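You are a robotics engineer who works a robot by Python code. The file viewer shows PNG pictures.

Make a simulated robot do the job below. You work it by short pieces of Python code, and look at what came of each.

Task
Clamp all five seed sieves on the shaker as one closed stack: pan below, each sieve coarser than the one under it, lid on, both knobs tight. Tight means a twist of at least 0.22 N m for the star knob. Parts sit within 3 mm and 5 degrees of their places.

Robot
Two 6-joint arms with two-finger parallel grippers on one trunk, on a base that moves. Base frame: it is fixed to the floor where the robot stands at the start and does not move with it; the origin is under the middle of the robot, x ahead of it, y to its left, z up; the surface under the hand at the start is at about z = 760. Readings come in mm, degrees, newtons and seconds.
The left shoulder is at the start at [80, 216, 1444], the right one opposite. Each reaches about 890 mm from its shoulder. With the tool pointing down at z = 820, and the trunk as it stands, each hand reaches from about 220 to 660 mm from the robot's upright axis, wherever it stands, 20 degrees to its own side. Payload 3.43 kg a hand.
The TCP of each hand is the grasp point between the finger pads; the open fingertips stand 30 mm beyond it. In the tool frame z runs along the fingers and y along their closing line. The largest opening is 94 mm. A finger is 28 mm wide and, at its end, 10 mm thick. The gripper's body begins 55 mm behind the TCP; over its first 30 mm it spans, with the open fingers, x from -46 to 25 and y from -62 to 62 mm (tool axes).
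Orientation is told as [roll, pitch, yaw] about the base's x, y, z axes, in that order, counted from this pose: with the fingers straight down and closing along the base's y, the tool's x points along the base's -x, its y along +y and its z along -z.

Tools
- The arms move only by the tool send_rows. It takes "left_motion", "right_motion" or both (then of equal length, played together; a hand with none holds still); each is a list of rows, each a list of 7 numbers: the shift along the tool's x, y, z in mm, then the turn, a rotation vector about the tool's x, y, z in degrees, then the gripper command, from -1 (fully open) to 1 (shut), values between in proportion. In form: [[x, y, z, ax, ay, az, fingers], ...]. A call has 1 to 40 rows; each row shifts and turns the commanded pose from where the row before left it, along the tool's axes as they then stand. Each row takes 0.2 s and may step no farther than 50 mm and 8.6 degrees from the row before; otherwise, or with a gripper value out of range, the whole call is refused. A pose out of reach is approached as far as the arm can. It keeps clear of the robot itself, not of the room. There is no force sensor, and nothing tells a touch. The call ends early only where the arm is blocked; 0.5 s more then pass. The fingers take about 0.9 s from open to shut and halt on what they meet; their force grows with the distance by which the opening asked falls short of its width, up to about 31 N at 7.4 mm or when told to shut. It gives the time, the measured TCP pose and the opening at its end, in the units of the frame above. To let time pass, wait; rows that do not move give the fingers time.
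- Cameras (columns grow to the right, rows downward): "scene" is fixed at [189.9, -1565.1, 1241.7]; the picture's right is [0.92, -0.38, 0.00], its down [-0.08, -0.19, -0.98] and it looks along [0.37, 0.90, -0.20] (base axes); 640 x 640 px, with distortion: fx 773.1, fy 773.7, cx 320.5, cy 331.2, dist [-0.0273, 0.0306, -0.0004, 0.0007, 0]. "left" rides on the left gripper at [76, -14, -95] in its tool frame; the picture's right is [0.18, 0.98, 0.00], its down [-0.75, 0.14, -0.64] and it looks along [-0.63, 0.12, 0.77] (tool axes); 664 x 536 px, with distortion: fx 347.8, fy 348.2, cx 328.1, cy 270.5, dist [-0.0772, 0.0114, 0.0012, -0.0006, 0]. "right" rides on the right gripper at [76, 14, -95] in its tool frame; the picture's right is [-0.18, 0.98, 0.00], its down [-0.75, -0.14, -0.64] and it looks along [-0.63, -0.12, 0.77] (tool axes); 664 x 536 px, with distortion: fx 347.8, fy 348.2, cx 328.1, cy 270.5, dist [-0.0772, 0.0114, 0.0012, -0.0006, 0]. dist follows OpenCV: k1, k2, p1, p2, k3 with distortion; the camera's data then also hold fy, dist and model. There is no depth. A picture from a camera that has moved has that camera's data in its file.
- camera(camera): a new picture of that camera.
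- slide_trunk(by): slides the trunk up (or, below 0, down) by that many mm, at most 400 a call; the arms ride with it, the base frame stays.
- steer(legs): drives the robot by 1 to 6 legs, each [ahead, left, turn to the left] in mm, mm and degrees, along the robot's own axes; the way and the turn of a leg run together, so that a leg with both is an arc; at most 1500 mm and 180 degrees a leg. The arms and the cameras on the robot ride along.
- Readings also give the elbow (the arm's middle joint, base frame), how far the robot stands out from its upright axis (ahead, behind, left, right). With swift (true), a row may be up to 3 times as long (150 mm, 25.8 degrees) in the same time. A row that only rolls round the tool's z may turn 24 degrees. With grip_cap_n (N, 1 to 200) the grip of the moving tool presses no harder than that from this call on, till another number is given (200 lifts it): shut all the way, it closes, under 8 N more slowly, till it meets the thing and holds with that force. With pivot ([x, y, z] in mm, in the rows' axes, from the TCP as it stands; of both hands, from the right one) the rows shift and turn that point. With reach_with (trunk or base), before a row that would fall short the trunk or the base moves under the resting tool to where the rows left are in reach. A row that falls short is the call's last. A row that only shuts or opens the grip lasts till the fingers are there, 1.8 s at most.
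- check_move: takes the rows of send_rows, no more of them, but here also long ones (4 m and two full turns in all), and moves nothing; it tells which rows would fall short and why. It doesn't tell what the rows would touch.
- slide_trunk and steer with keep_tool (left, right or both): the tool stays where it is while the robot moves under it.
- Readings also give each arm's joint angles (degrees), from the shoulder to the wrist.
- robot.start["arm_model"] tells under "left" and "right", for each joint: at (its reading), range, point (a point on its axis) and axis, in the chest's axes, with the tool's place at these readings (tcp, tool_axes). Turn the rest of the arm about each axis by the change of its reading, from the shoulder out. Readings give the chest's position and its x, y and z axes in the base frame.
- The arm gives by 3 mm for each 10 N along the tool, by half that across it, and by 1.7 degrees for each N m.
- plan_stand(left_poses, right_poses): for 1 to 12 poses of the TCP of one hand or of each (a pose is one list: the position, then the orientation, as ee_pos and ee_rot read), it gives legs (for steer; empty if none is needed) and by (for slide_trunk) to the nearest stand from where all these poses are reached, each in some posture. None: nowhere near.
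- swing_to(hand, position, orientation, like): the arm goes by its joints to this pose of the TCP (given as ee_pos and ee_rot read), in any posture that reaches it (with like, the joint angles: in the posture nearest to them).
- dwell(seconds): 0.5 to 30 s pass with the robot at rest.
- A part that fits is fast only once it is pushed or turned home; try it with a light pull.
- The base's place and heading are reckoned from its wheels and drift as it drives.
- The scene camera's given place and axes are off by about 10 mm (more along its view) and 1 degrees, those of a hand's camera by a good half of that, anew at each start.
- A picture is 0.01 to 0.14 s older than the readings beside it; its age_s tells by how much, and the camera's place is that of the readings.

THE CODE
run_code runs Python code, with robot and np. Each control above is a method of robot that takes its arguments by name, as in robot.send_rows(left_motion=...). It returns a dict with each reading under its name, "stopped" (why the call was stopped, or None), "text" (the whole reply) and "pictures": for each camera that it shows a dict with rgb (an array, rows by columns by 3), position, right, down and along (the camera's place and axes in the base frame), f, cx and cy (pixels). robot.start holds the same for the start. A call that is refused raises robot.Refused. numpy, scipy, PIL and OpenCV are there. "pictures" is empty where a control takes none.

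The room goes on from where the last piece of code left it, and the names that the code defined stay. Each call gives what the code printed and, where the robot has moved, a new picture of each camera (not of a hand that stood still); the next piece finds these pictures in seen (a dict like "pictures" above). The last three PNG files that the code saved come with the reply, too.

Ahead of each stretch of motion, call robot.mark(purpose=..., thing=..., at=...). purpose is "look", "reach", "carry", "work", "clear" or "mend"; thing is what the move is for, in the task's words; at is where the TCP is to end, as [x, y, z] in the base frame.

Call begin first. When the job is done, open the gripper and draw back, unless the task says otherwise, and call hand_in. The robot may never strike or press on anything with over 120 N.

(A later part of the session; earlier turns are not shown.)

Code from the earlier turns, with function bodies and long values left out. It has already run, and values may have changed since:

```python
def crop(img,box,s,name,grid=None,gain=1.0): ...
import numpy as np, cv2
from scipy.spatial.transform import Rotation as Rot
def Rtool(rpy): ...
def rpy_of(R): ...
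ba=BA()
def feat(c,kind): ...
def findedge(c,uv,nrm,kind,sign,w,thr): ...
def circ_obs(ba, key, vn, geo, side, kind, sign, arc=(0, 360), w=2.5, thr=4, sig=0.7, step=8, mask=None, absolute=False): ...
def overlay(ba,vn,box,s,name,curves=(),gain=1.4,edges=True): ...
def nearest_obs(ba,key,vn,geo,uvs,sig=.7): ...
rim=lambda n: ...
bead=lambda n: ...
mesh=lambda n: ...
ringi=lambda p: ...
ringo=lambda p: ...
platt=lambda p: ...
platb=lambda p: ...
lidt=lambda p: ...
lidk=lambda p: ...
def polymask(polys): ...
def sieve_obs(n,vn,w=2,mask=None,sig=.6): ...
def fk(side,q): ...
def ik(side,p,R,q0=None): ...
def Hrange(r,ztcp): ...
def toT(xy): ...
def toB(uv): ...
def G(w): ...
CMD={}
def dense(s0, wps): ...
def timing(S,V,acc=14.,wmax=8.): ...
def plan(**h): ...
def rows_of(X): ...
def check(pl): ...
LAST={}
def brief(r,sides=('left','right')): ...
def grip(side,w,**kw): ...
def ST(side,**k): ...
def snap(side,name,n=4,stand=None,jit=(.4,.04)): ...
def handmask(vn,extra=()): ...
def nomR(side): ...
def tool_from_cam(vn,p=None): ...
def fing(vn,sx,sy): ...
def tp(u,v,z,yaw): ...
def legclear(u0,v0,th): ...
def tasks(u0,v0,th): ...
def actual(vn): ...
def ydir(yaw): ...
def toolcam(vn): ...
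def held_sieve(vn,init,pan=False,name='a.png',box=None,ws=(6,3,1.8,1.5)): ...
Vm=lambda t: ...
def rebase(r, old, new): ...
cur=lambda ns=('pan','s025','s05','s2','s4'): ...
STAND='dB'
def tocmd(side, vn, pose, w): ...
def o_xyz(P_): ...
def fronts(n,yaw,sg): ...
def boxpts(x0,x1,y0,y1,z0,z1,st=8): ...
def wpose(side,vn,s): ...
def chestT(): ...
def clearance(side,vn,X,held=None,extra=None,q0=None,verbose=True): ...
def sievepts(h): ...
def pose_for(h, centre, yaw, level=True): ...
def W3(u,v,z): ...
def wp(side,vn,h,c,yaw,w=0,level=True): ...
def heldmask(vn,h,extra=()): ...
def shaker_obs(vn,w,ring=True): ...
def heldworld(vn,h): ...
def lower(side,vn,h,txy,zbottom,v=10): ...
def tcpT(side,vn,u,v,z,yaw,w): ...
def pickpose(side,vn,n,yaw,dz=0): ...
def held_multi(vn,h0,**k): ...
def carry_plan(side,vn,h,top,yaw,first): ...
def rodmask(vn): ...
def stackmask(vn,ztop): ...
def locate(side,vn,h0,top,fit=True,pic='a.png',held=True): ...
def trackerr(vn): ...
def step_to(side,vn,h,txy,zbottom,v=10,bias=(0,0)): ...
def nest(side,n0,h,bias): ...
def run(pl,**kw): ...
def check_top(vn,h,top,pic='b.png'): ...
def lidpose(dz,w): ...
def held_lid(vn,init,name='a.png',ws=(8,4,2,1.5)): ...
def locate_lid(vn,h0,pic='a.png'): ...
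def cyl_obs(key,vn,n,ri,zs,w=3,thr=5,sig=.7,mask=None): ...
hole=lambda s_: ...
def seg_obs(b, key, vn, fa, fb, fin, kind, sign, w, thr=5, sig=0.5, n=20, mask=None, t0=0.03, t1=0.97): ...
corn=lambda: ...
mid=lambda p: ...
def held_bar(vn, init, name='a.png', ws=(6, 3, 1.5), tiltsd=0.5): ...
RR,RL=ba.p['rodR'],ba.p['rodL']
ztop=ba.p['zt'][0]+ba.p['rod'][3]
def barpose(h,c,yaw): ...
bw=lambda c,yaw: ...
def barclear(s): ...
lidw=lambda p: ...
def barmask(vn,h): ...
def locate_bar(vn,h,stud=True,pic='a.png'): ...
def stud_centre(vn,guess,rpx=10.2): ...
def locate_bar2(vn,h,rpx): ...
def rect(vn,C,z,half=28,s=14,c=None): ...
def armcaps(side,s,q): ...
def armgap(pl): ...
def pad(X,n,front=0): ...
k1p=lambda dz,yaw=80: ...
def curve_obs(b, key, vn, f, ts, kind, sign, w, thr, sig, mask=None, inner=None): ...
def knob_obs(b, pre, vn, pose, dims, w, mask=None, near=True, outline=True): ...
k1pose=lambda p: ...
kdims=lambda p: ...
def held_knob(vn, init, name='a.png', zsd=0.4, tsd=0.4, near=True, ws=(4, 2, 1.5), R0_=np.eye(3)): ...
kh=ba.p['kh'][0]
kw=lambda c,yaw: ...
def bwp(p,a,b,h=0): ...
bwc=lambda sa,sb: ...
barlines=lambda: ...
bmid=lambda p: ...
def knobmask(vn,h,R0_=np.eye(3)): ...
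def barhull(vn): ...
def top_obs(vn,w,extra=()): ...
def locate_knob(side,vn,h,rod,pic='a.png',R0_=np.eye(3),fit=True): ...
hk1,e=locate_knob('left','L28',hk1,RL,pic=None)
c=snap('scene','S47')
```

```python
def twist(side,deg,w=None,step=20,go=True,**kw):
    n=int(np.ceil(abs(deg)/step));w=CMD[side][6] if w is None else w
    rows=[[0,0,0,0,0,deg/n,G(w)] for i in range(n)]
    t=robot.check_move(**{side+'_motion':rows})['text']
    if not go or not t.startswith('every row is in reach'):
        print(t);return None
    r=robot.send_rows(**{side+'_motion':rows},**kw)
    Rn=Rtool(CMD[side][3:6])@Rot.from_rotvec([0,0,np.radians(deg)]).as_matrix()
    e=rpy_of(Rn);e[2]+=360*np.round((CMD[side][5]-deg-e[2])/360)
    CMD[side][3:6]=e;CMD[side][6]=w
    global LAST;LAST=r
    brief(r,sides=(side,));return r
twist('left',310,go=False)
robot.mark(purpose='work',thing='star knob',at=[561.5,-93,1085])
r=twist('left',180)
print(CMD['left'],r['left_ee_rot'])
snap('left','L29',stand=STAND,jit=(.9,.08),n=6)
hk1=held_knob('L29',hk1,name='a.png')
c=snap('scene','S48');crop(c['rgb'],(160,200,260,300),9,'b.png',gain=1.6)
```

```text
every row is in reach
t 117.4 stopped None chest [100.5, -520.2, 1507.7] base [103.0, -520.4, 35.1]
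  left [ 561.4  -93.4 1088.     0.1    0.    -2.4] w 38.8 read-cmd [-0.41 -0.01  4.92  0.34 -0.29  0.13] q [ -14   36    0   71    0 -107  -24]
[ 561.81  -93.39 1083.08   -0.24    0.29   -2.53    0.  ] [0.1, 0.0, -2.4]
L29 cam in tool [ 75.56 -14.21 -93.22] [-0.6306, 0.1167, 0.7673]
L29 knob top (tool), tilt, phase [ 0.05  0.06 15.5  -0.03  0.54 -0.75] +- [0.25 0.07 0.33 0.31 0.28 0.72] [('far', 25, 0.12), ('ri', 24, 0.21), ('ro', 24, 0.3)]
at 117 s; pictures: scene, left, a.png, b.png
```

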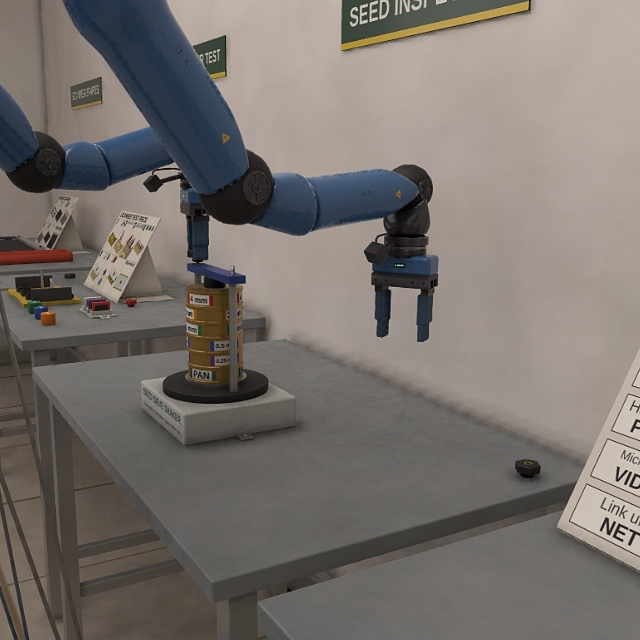

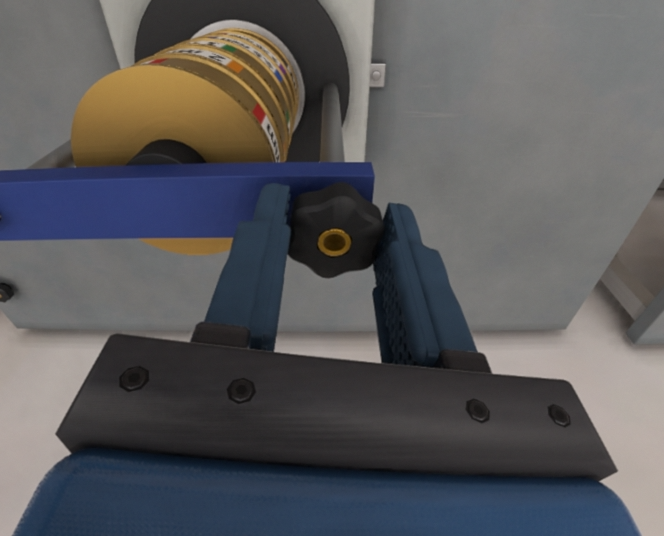

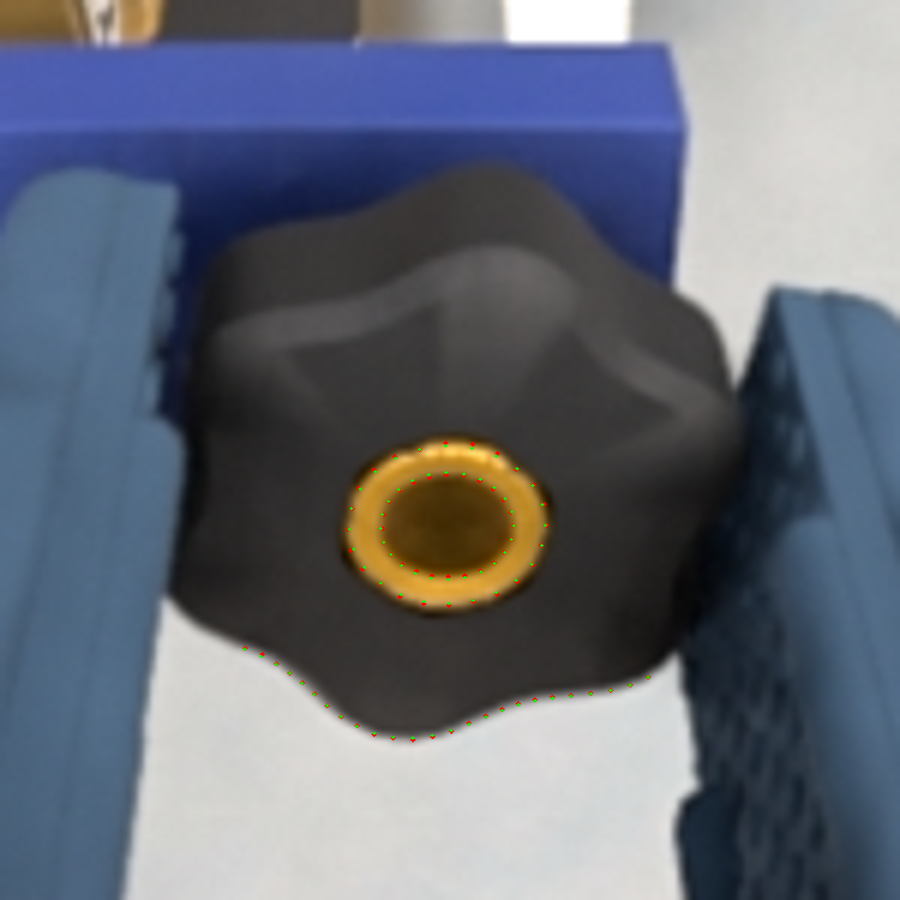

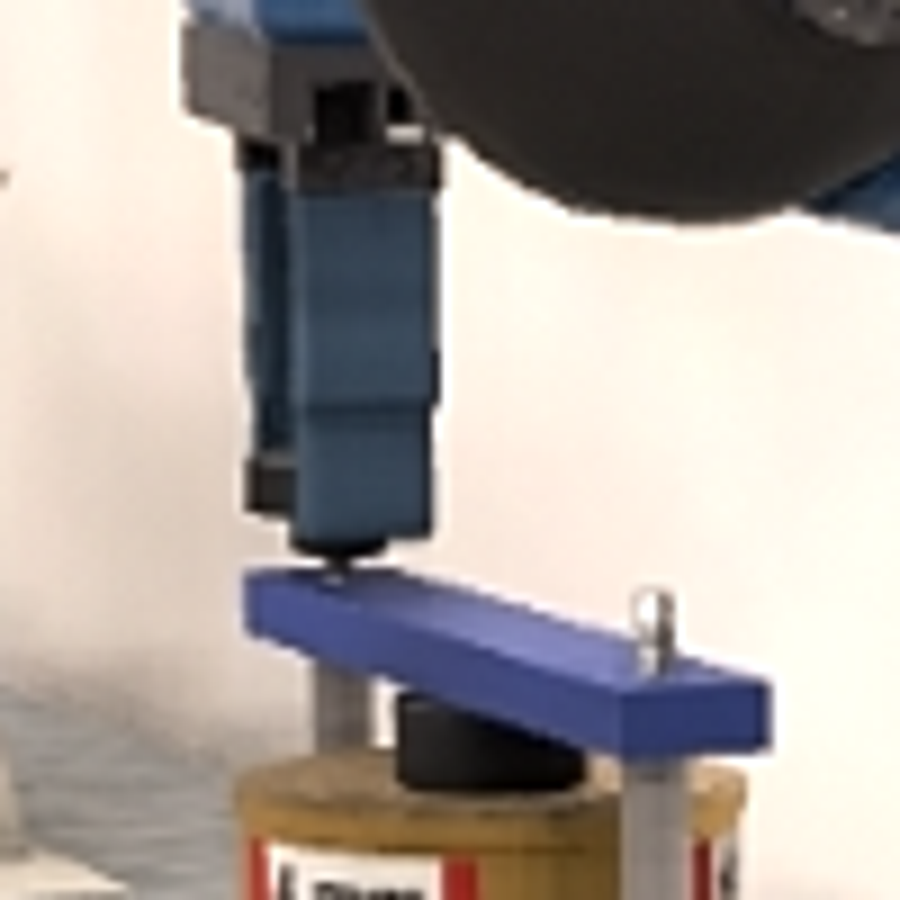

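```python
def knobh(side,vn,h,rod,R0_=np.eye(3),pic=None):
    for w in(5,2.5,1.5):
        top_obs(vn,w,knobmask(vn,h,R0_));ba.solve(free=['j_'+vn])
    print([(k[:-len(vn)],len(o[3][0]),round(float(np.median(abs(ba.res1(o,ba.p,{})*o[4]))),2)) for k,o in ba.obs.items() if o[1]==vn and o[0]=='edge'],'jit',ba.p['j_'+vn],ba.sd['j_'+vn][:3])
    Rt,pt=tool_from_cam(vn);n=Rt@R0_@[0,0,-1];c=pt+Rt@h[:3];b=c-n*kh
    print('knob bottom - stud top',b-np.r_[rod,ztop],'above bar %.2f'%(b[2]-ba.p['barw'][2]),'tilt',np.degrees(n[:2]),'track',trackerr(vn))
    if pic: overlay(ba,vn,(0,0,440,340),2.8,pic,gain=1.7)
knobh('left','L29',hk1,RL,pic='a.png')
# scene: vertical shift of the finger
A=ba.views['S47']['cam']['rgb'] if 'cam' in ba.views['S47'] else None
print(ba.views['S47'].keys())
```

```text
[('bw-1', 29, 0.1), ('bw1', 45, 0.1), ('be1', 2, 0.1), ('platt', 15, 0.2)] jit [-0.49  0.53  0.68  0.05 -0.07 -0.06] [0.21 0.26 0.25]
knob bottom - stud top [ -0.31  -0.16 -10.97] above bar 5.80 tilt [-0.07 -0.04] track [-0.36  0.32  4.2   0.28 -0.36  0.08]
dict_keys(['c', 'cid', 'stand', 'jit', 'R', 'tool'])
at 117 s; pictures: a.png
```

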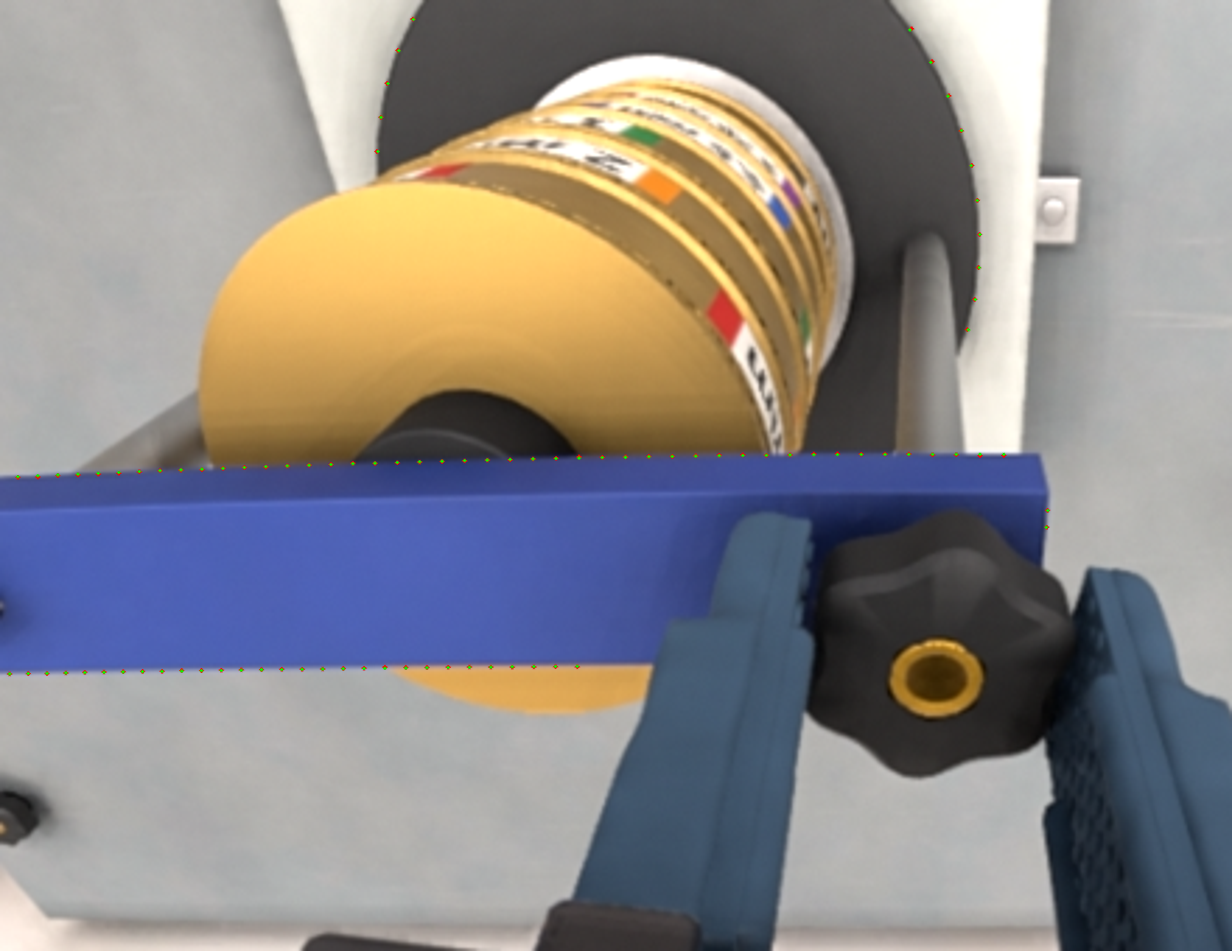

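```python
r=twist('left',132,step=22)
print(CMD['left'],r['left_ee_rot'],r["left joints allow a turn about the tool's z of"])
snap('left','L30',stand=STAND,jit=(.9,.08),n=6)
hk1=held_knob('L30',hk1,name=None)
knobh('left','L30',hk1,RL,pic='a.png')
c=snap('scene','S49');crop(c['rgb'],(160,200,260,300),9,'b.png',gain=1.6)
```

```text
t 119.0 stopped None chest [99.7, -521.5, 1507.2] base [102.9, -520.4, 35.1]
  left [ 560.3  -93.4 1087.4    0.1    0.1 -134.5] w 38.8 read-cmd [-1.51 -0.01  4.32  0.16  0.47  0.03] q [ -14   36    0   71    0 -107 -156]
[ 561.81  -93.39 1083.08   -0.06   -0.37 -134.53    0.  ] [0.1, 0.1, -134.5] [10.0, -320.0]
L30 cam in tool [ 76.66 -14.02 -94.19] [-0.6323, 0.1177, 0.7658]
L30 knob top (tool), tilt, phase [ 0.08 -0.04 15.37 -0.24  0.46 -0.61] +- [0.25 0.07 0.33 0.32 0.28 0.72] [('far', 25, 0.11), ('ri', 24, 0.49), ('ro', 24, 0.23)]
[('bw-1', 19, 0.08), ('be1', 8, 0.12), ('platt', 29, 0.36)] jit [ 0.81  0.49 -0.84 -0.17 -0.05 -0.04] [0.24 0.25 0.49]
knob bottom - stud top [ -0.18  -0.12 -11.76] above bar 5.00 tilt [0.05 0.14] track [-0.23  0.46  3.28  0.12  0.24  0.19]
at 119 s; pictures: scene, left, a.png, b.png
```

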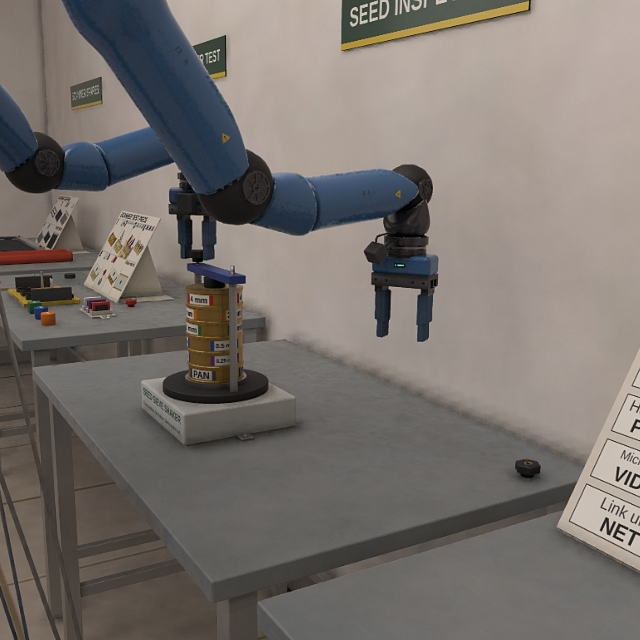

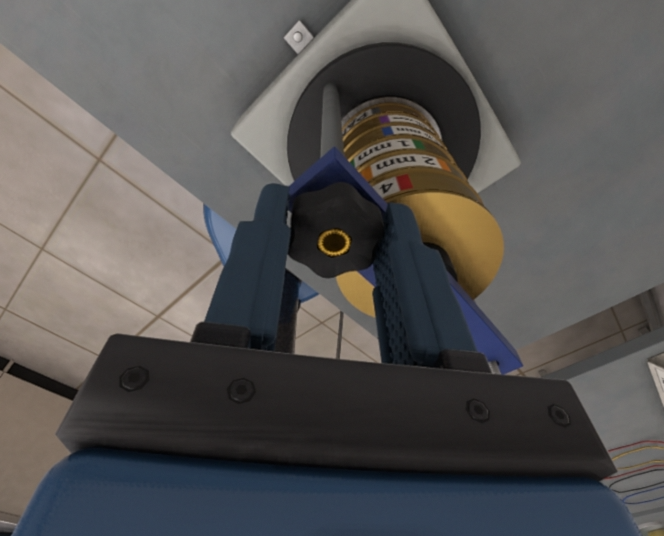

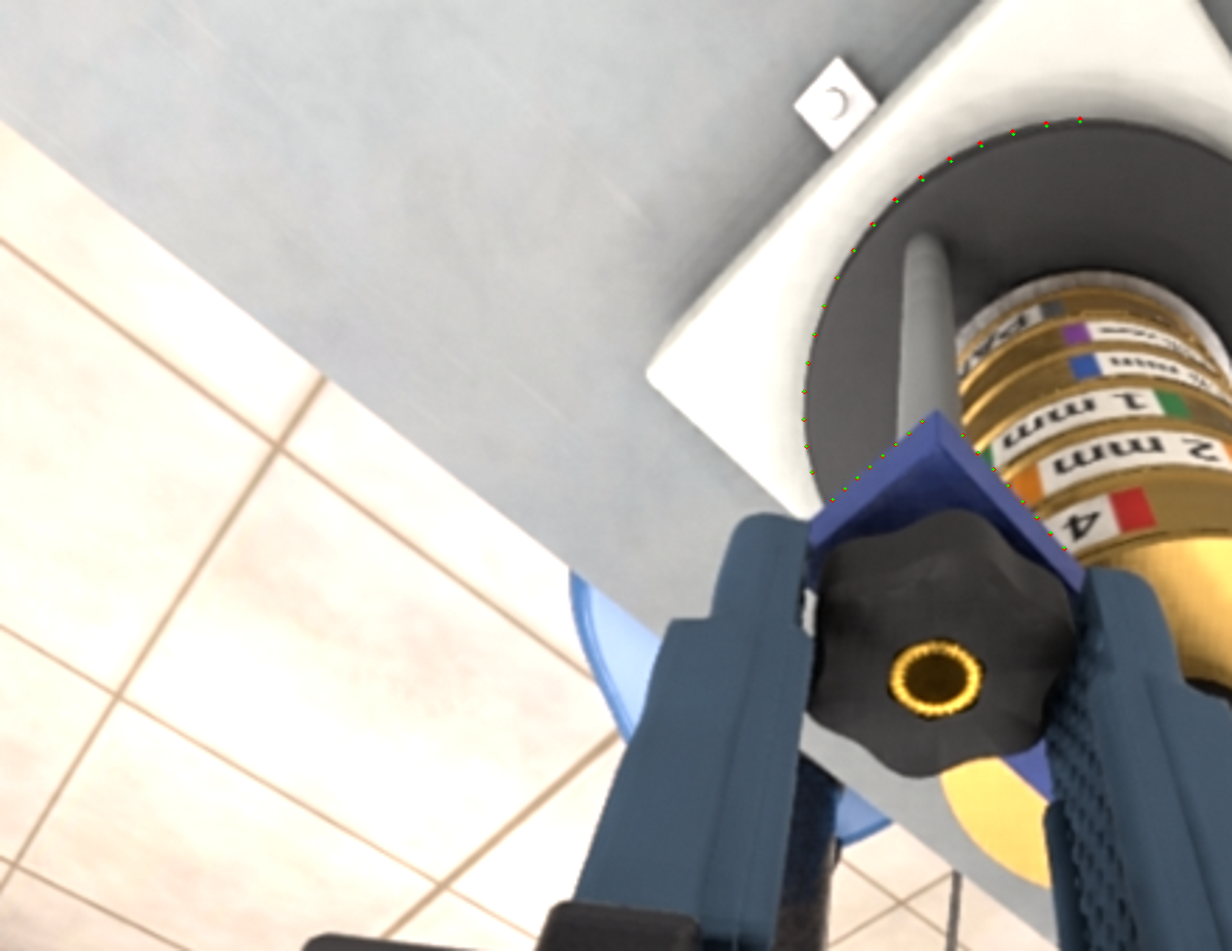

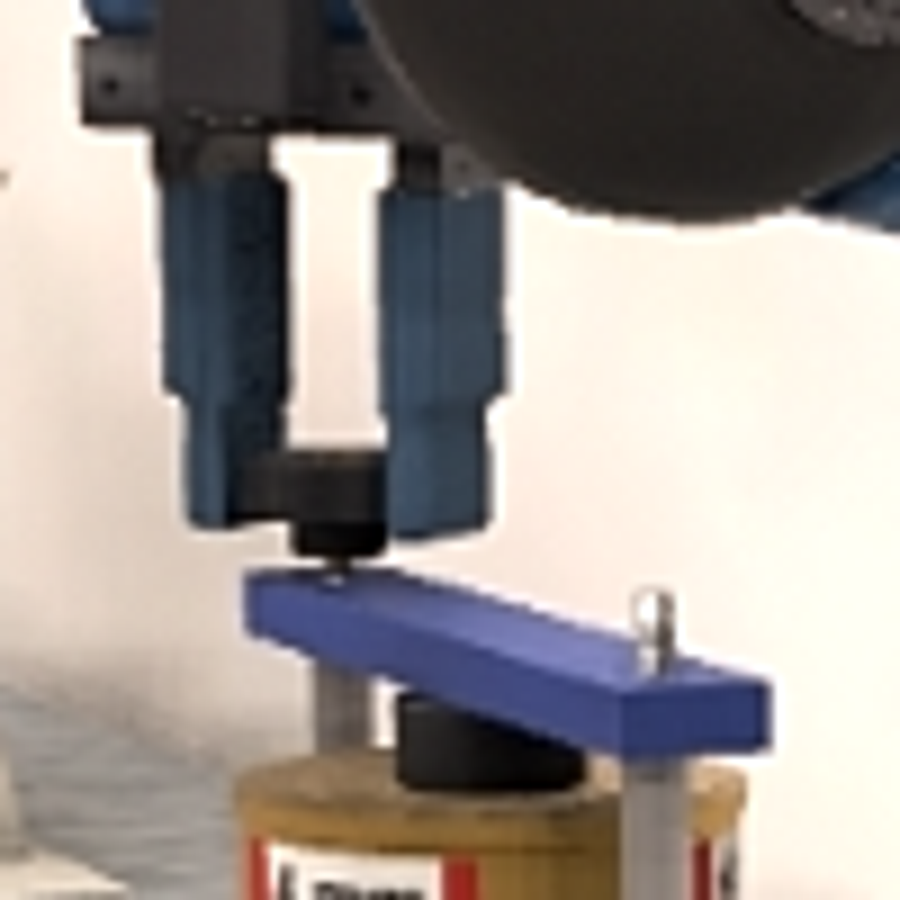

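```python
def stroke(side,back,fwd,wo=48,step=24,**kw):
    global LAST
    nb=int(np.ceil(back/step));nf=int(np.ceil(fwd/step))
    rows=[[0]*6+[G(wo)]]+[[0,0,0,0,0,-back/nb,G(wo)] for i in range(nb)]+[[0]*6+[1.]]+[[0,0,0,0,0,fwd/nf,1.] for i in range(nf)]
    t=robot.check_move(**{side+'_motion':rows})['text'];assert t.startswith('every row is in reach'),t
    r=robot.send_rows(**{side+'_motion':rows},**kw)
    deg=fwd-back
    Rn=Rtool(CMD[side][3:6])@Rot.from_rotvec([0,0,np.radians(deg)]).as_matrix()
    e=rpy_of(Rn);e[2]+=360*np.round((CMD[side][5]-deg-e[2])/360)
    CMD[side][3:6]=e;CMD[side][6]=0;LAST=r
    brief(r,sides=(side,));return r
robot.mark(purpose='work',thing='star knob',at=[561.5,-93,1083])
r=stroke('left',312,312)
snap('left','L31',stand=STAND,jit=(.9,.08),n=6)
for s in(12,-12):
    h0=hk1.copy();h0[2]=12.7;h0[5]+=s
    h=held_knob('L31',h0,name='a%d.png'%s,zsd=1.)
c=snap('scene','S50');crop(c['rgb'],(160,200,260,300),9,'b.png',gain=1.6)
```

```text
t 126.1 stopped None chest [101.6, -519.4, 1506.5] base [102.9, -520.4, 35.1]
  left [ 559.9  -93.3 1083.8    0.1   -0.2 -134.8] w 37.8 read-cmd [-1.91  0.09  0.72  0.16  0.17 -0.27] q [ -13   36    0   71    0 -106 -156]
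L31 cam in tool [ 78.07 -14.7  -93.6 ] [-0.6297, 0.1196, 0.7676]
L31 knob top (tool), tilt, phase [-0.19 -0.03 11.8  -0.16  0.33  1.23] +- [0.42 0.1  0.56 0.36 0.35 1.42] [('far', 7, 0.86), ('ri', 24, 0.48), ('ro', 24, 0.27)]
L31 knob top (tool), tilt, phase [ -0.31   0.01  11.98  -0.26   0.37 -12.36] +- [0.38 0.09 0.49 0.32 0.32 0.74] [('far', 25, 0.09), ('ri', 24, 0.51), ('ro', 24, 0.25)]
at 126 s; pictures: scene, left, a12.png, a-12.png, b.png
```

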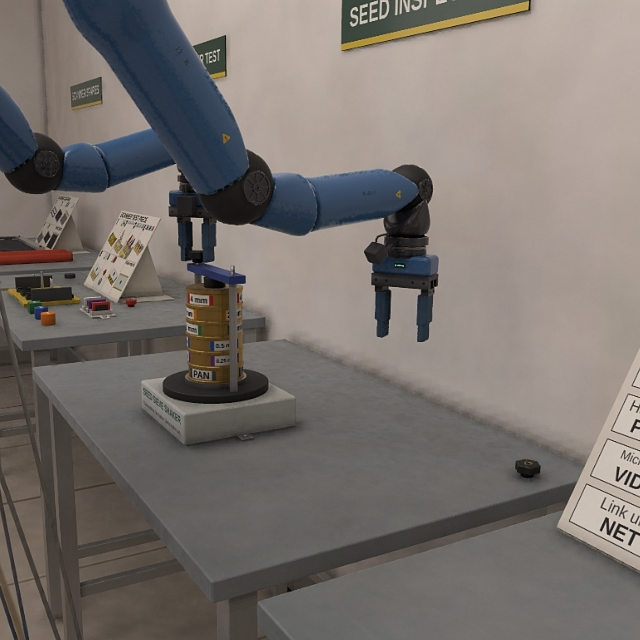

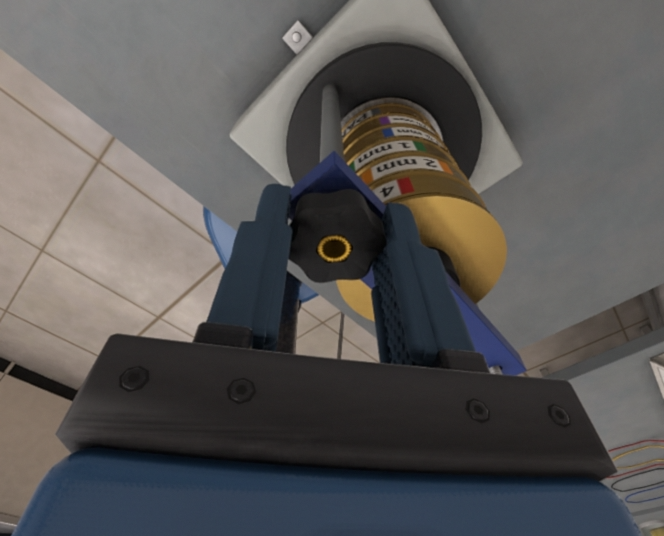

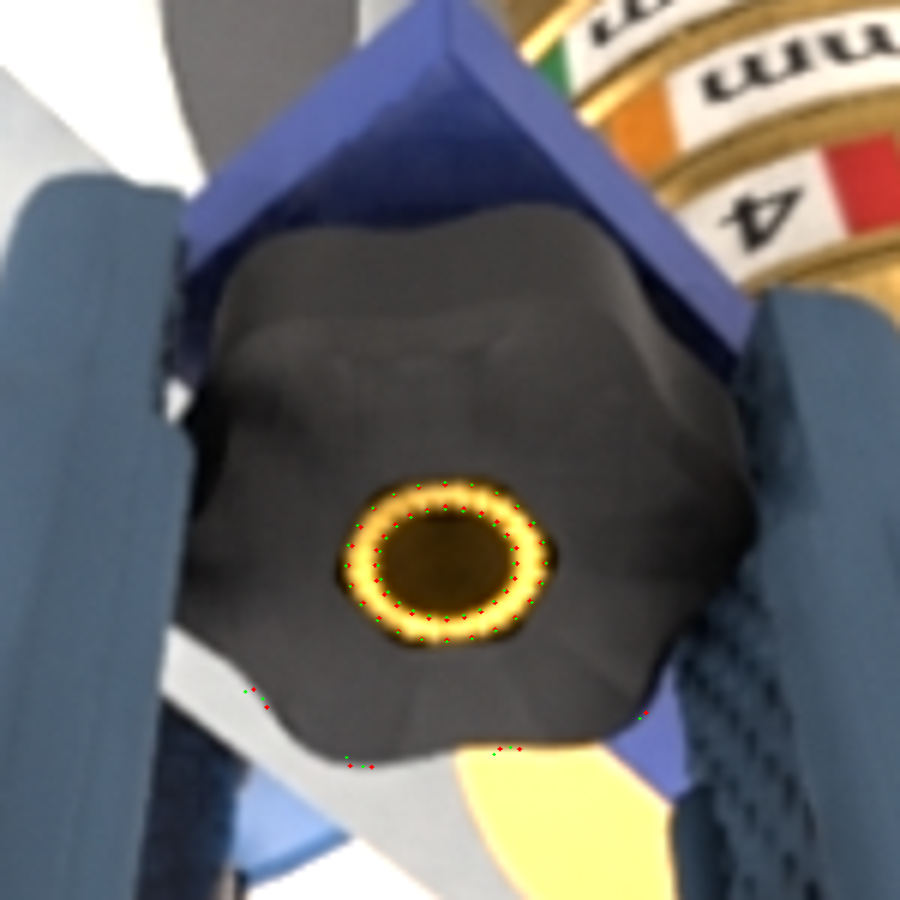

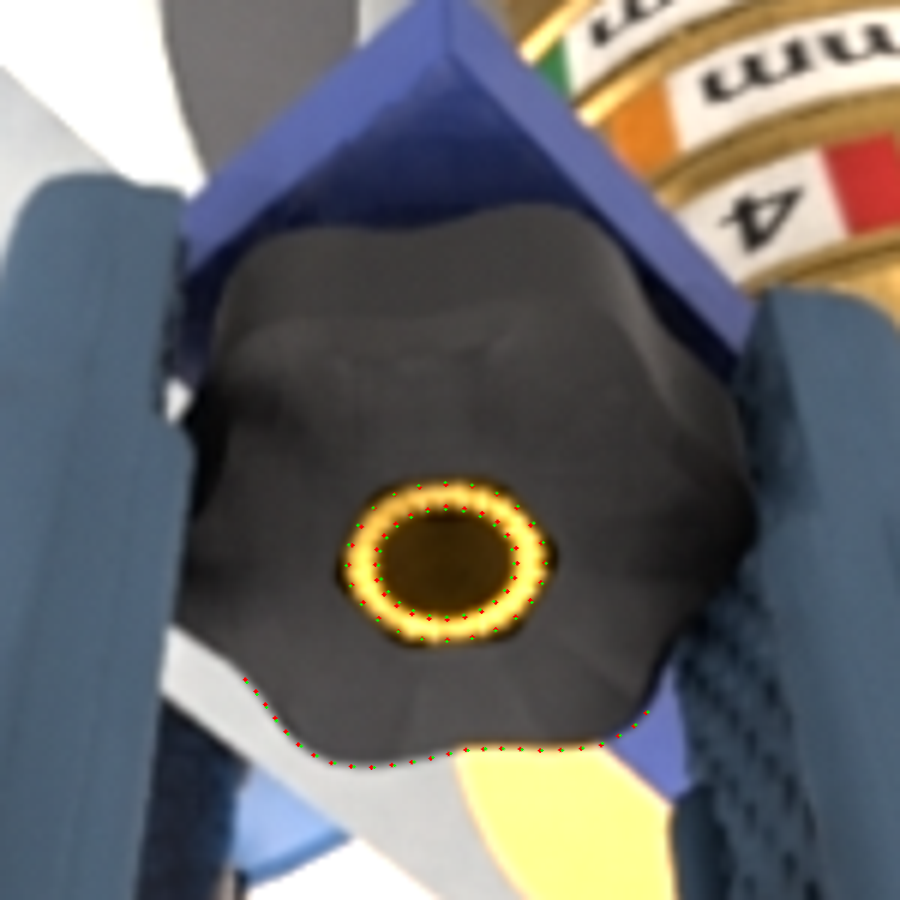

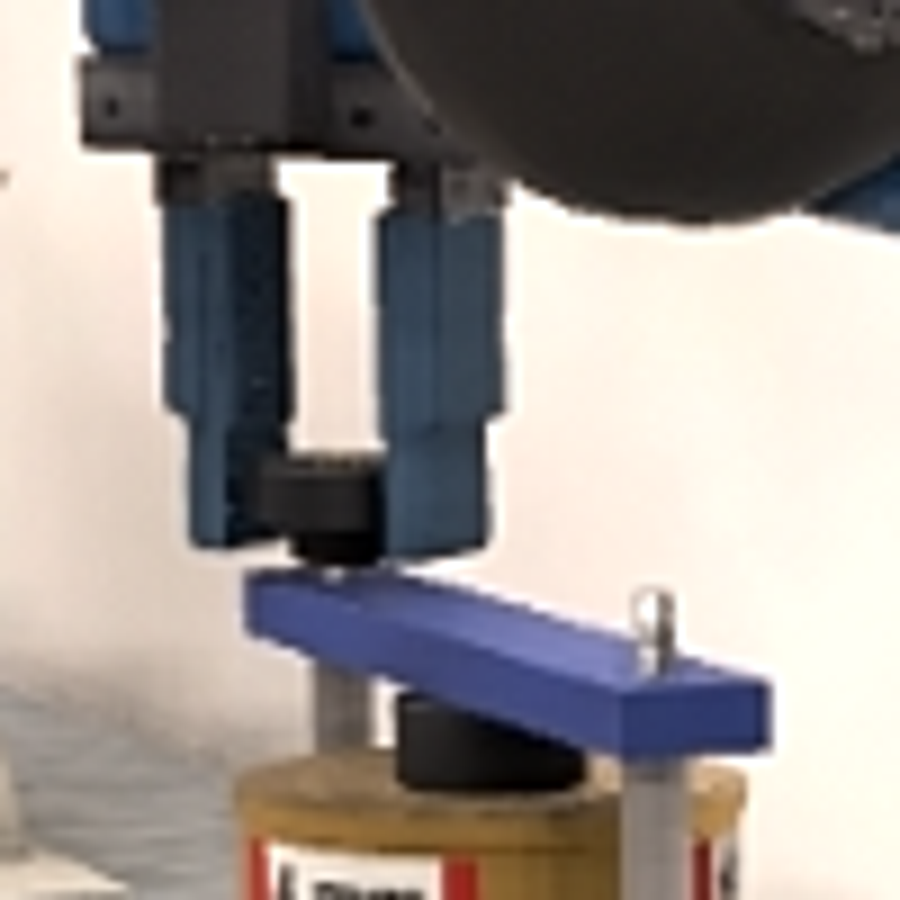

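```python
hk1=h.copy();knobh('left','L31',hk1,RL)
r=stroke('left',312,312)
snap('left','L32',stand=STAND,jit=(.9,.08),n=6)
def refit(vn,h,dphase,name='a.png'):
    h0=h.copy();h0[5]+=dphase;h1=held_knob(vn,h0,name=name,zsd=1.);print('phase expected %.1f got %.1f'%(h0[5],h1[5]));return h1
hk1=refit('L32',hk1+[0,0,1,0,0,0],-12);knobh('left','L32',hk1,RL)
c=snap('scene','S51');crop(c['rgb'],(160,200,260,300),9,'b.png',gain=1.6)
```

```text
[('bw-1', 17, 0.11), ('be1', 8, 0.11), ('platt', 30, 0.4)] jit [ 0.43 -0.82 -1.03 -0.15  0.    0.06] [0.23 0.25 0.47]
knob bottom - stud top [ -0.23  -0.26 -12.96] above bar 3.81 tilt [-0.02  0.36] track [-0.09  0.75 -1.32  0.33  0.13 -0.16]
t 133.4 stopped None chest [102.6, -520.6, 1507.5] base [103.0, -520.4, 35.1]
  left [ 559.9  -93.3 1083.4    0.1   -0.1 -134.9] w 33.7 read-cmd [-1.91  0.09  0.32  0.16  0.27 -0.37] q [ -13   35    0   71    0 -106 -156]
L32 cam in tool [ 76.8  -13.99 -92.96] [-0.6301, 0.1167, 0.7677]
L32 knob top (tool), tilt, phase [ -0.29  -0.    12.61  -0.12   0.39 -28.95] +- [0.31 0.08 0.41 0.33 0.29 0.75] [('far', 22, 0.1), ('near', 4, 0.23), ('ri', 24, 0.5), ('ro', 24, 0.3)]
phase expected -24.4 got -28.9
[('bw-1', 16, 0.2), ('be1', 7, 0.11), ('platt', 29, 0.4)] jit [ 0.93  0.32 -0.66 -0.2  -0.07  0.07] [0.23 0.25 0.47]
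knob bottom - stud top [ -0.25  -0.34 -14.27] above bar 2.49 tilt [-0.09  0.28] track [-0.15  0.6  -2.    0.32  0.24 -0.4 ]
at 133 s; pictures: scene, left, a.png, b.png
```

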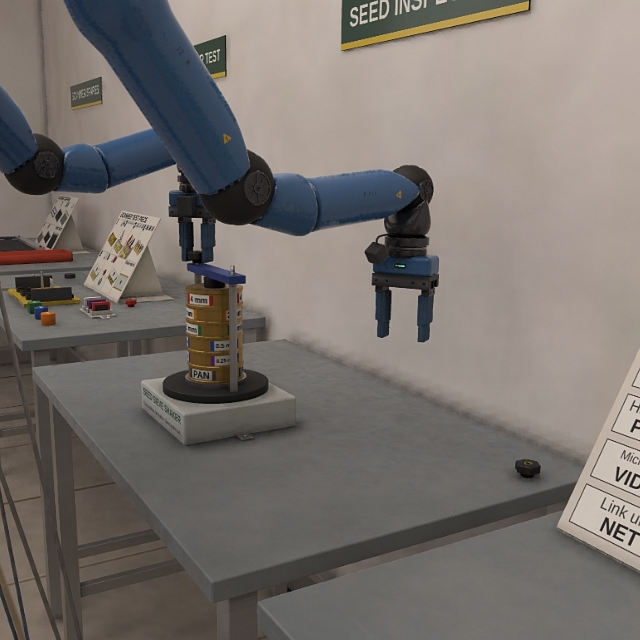

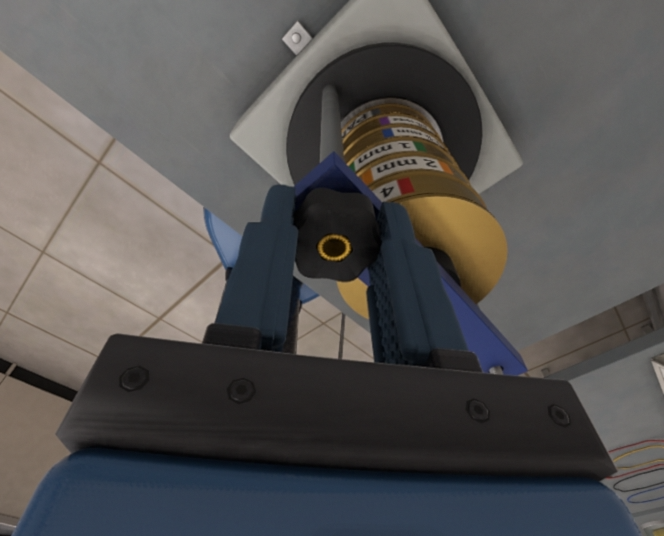

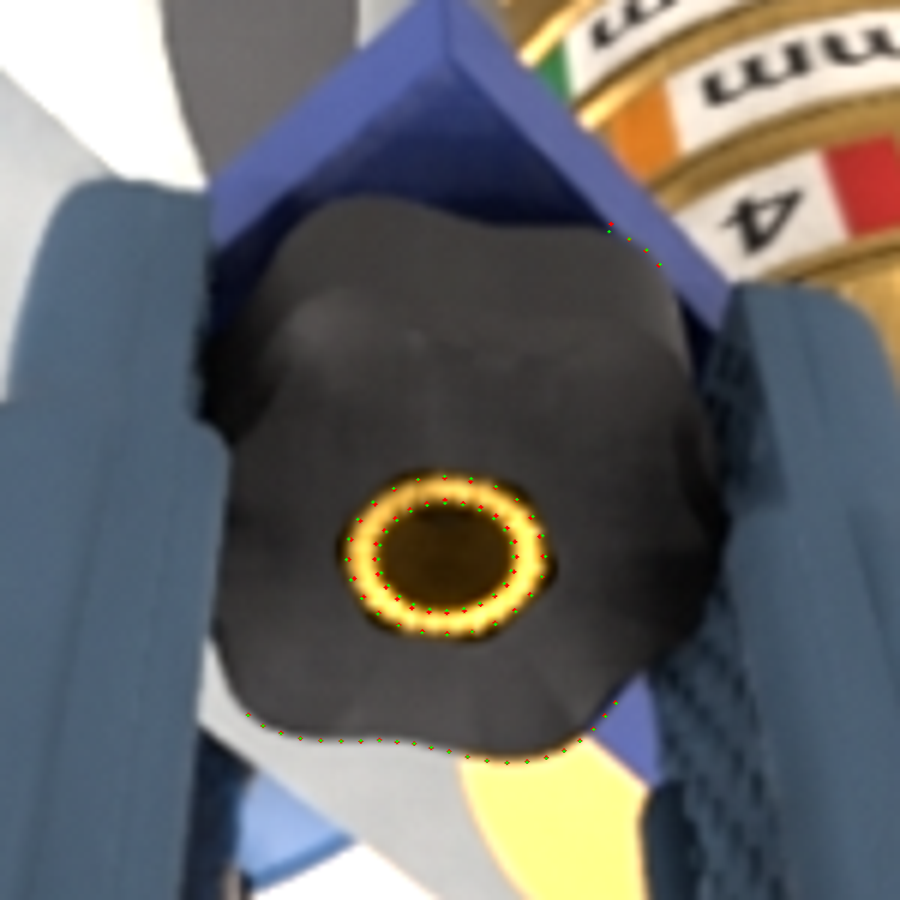

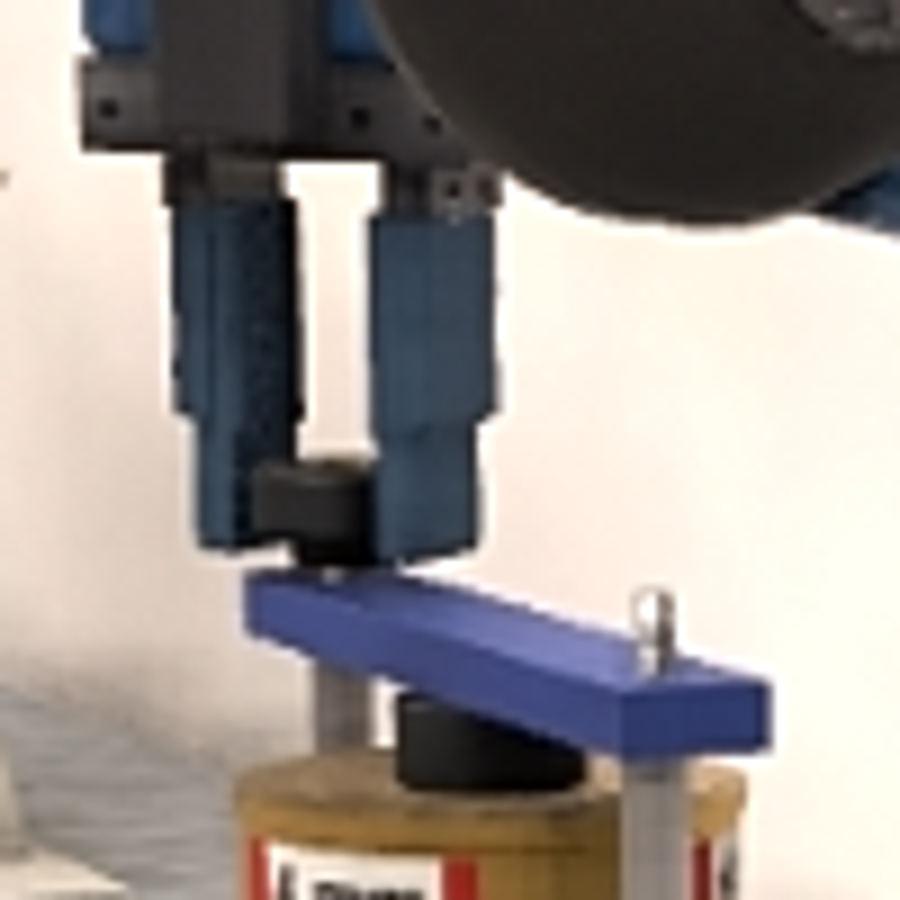

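```python
r=stroke('left',300,300)
snap('left','L33',stand=STAND,jit=(.9,.08),n=6)
hk1=refit('L33',hk1+[0,0,1,0,0,0],0,name=None);knobh('left','L33',hk1,RL)
c=snap('scene','S52');crop(c['rgb'],(160,200,260,300),9,'b.png',gain=1.6)
```

```text
t 140.6 stopped None chest [99.9, -519.3, 1508.2] base [102.9, -520.4, 35.1]
  left [ 559.6  -93.6 1084.1    0.2   -0.2 -134.8] w 33.7 read-cmd [-2.21 -0.21  1.02  0.26  0.17 -0.27] q [ -13   36    0   71    0 -106 -156]
L33 cam in tool [ 76.87 -13.91 -92.02] [-0.6287, 0.1172, 0.7687]
L33 knob top (tool), tilt, phase [  0.31  -0.05  14.11  -0.08   0.44 -29.66] +- [0.31 0.08 0.42 0.33 0.29 0.75] [('far', 22, 0.09), ('near', 4, 0.5), ('ri', 24, 0.5), ('ro', 24, 0.3)]
phase expected -28.9 got -29.7
[('bw-1', 20, 0.12), ('be1', 7, 0.09), ('platt', 28, 0.4)] jit [ 0.6   0.07 -0.06 -0.17 -0.04  0.03] [0.23 0.25 0.48]
knob bottom - stud top [ -0.28  -0.31 -15.55] above bar 1.22 tilt [-0.11  0.31] track [-0.59  0.19 -1.77  0.36  0.23 -0.26]
at 141 s; pictures: scene, b.png
```

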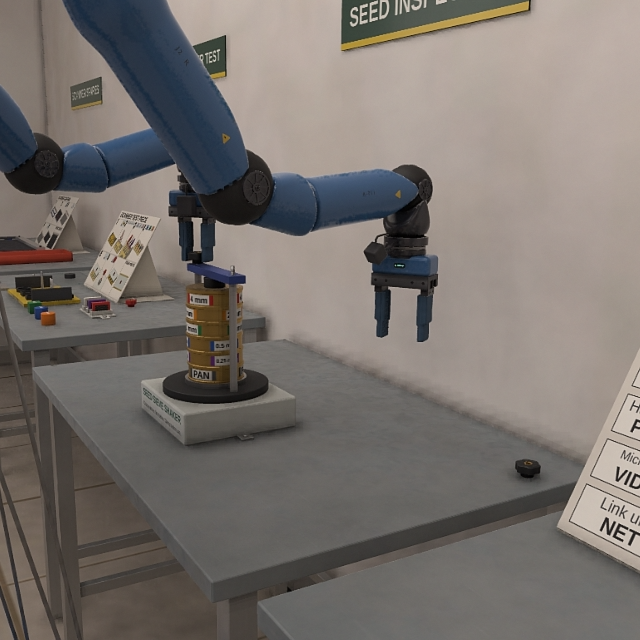

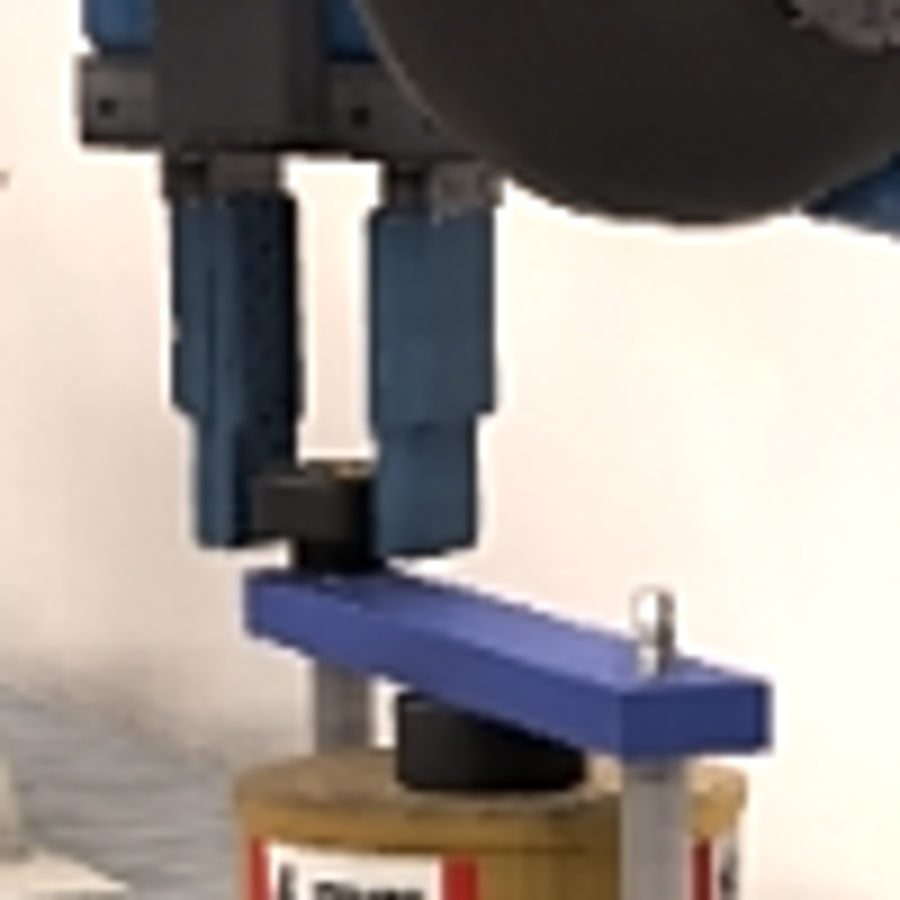

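```python
def lag(side,r): return (r[side+'_ee_rot'][2]-CMD[side][5]+180)%360-180
r=stroke('left',300,180)
done=0;log=[(0,lag('left',r),r['left_width'])]
while done<120 and lag('left',r)<0.7 and r['left_width']<34.3 and not r['stopped']:
    r=twist('left',20);done+=20;log.append((done,round(lag('left',r),2),r['left_width']))
print(log)
snap('left','L34',stand=STAND,jit=(.9,.08),n=6)
hk1=refit('L34',hk1+[0,0,1,0,0,0],0,name='a.png');knobh('left','L34',hk1,RL)
c=snap('scene','S53');crop(c['rgb'],(160,200,260,300),9,'b.png',gain=1.6)
```

```text
t 146.9 stopped None chest [101.6, -519.3, 1507.3] base [103.0, -520.4, 35.1]
  left [ 563.2  -94.1 1082.2    0.2    0.   -14.9] w 33.7 read-cmd [ 1.39 -0.71 -0.88  0.49 -0.24 -0.37] q [ -14   36    0   71    0 -106  -36]
t 147.4 stopped None chest [101.5, -519.2, 1507.3] base [103.0, -520.4, 35.1]
  left [ 563.1  -94.4 1082.1    0.2    0.   -34.6] w 33.7 read-cmd [ 1.29 -1.01 -0.98  0.56 -0.12 -0.07] q [ -14   36    0   71    0 -106  -56]
t 148.0 stopped None chest [101.5, -519.4, 1507.3] base [102.9, -520.4, 35.1]
  left [ 562.8  -94.6 1082.1    0.2   -0.1  -54.2] w 33.7 read-cmd [ 0.99 -1.21 -0.98  0.58 -0.09  0.33] q [ -14   36    0   71    0 -106  -76]
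t 148.6 stopped None chest [102.3, -520.5, 1508.0] base [102.9, -520.4, 35.1]
  left [ 560.3  -94.  1083.7    0.1   -0.2  -73.2] w 33.8 read-cmd [-1.51 -0.61  0.62  0.45 -0.06  1.33] q [ -13   36    0   71    0 -106  -95]
[(0, np.float64(-0.37309162601872004), 33.7), (20, np.float64(-0.07), 33.7), (40, np.float64(0.33), 33.7), (60, np.float64(1.33), 33.8)]
L34 cam in tool [ 76.05 -13.75 -94.09] [-0.6313, 0.1178, 0.7665]
L34 knob top (tool), tilt, phase [ -0.15   0.1   15.34  -0.06   0.69 -29.39] +- [0.38 0.09 0.52 0.33 0.32 0.8 ] [('far', 22, 0.29), ('ri', 24, 0.1), ('ro', 24, 0.2)]
phase expected -29.7 got -29.4
[('bw-1', 15, 0.1), ('bw1', 3, 0.02), ('be1', 10, 0.15), ('platt', 34, 0.27)] jit [ 0.65  0.99 -1.46 -0.09 -0.11  0.03] [0.23 0.22 0.35]
knob bottom - stud top [  0.1   -0.55 -16.2 ] above bar 0.56 tilt [-0.25  0.31] track [-0.24  0.34 -1.2   0.5  -0.23  1.36]
at 149 s; pictures: scene, left, a.png, b.png
```

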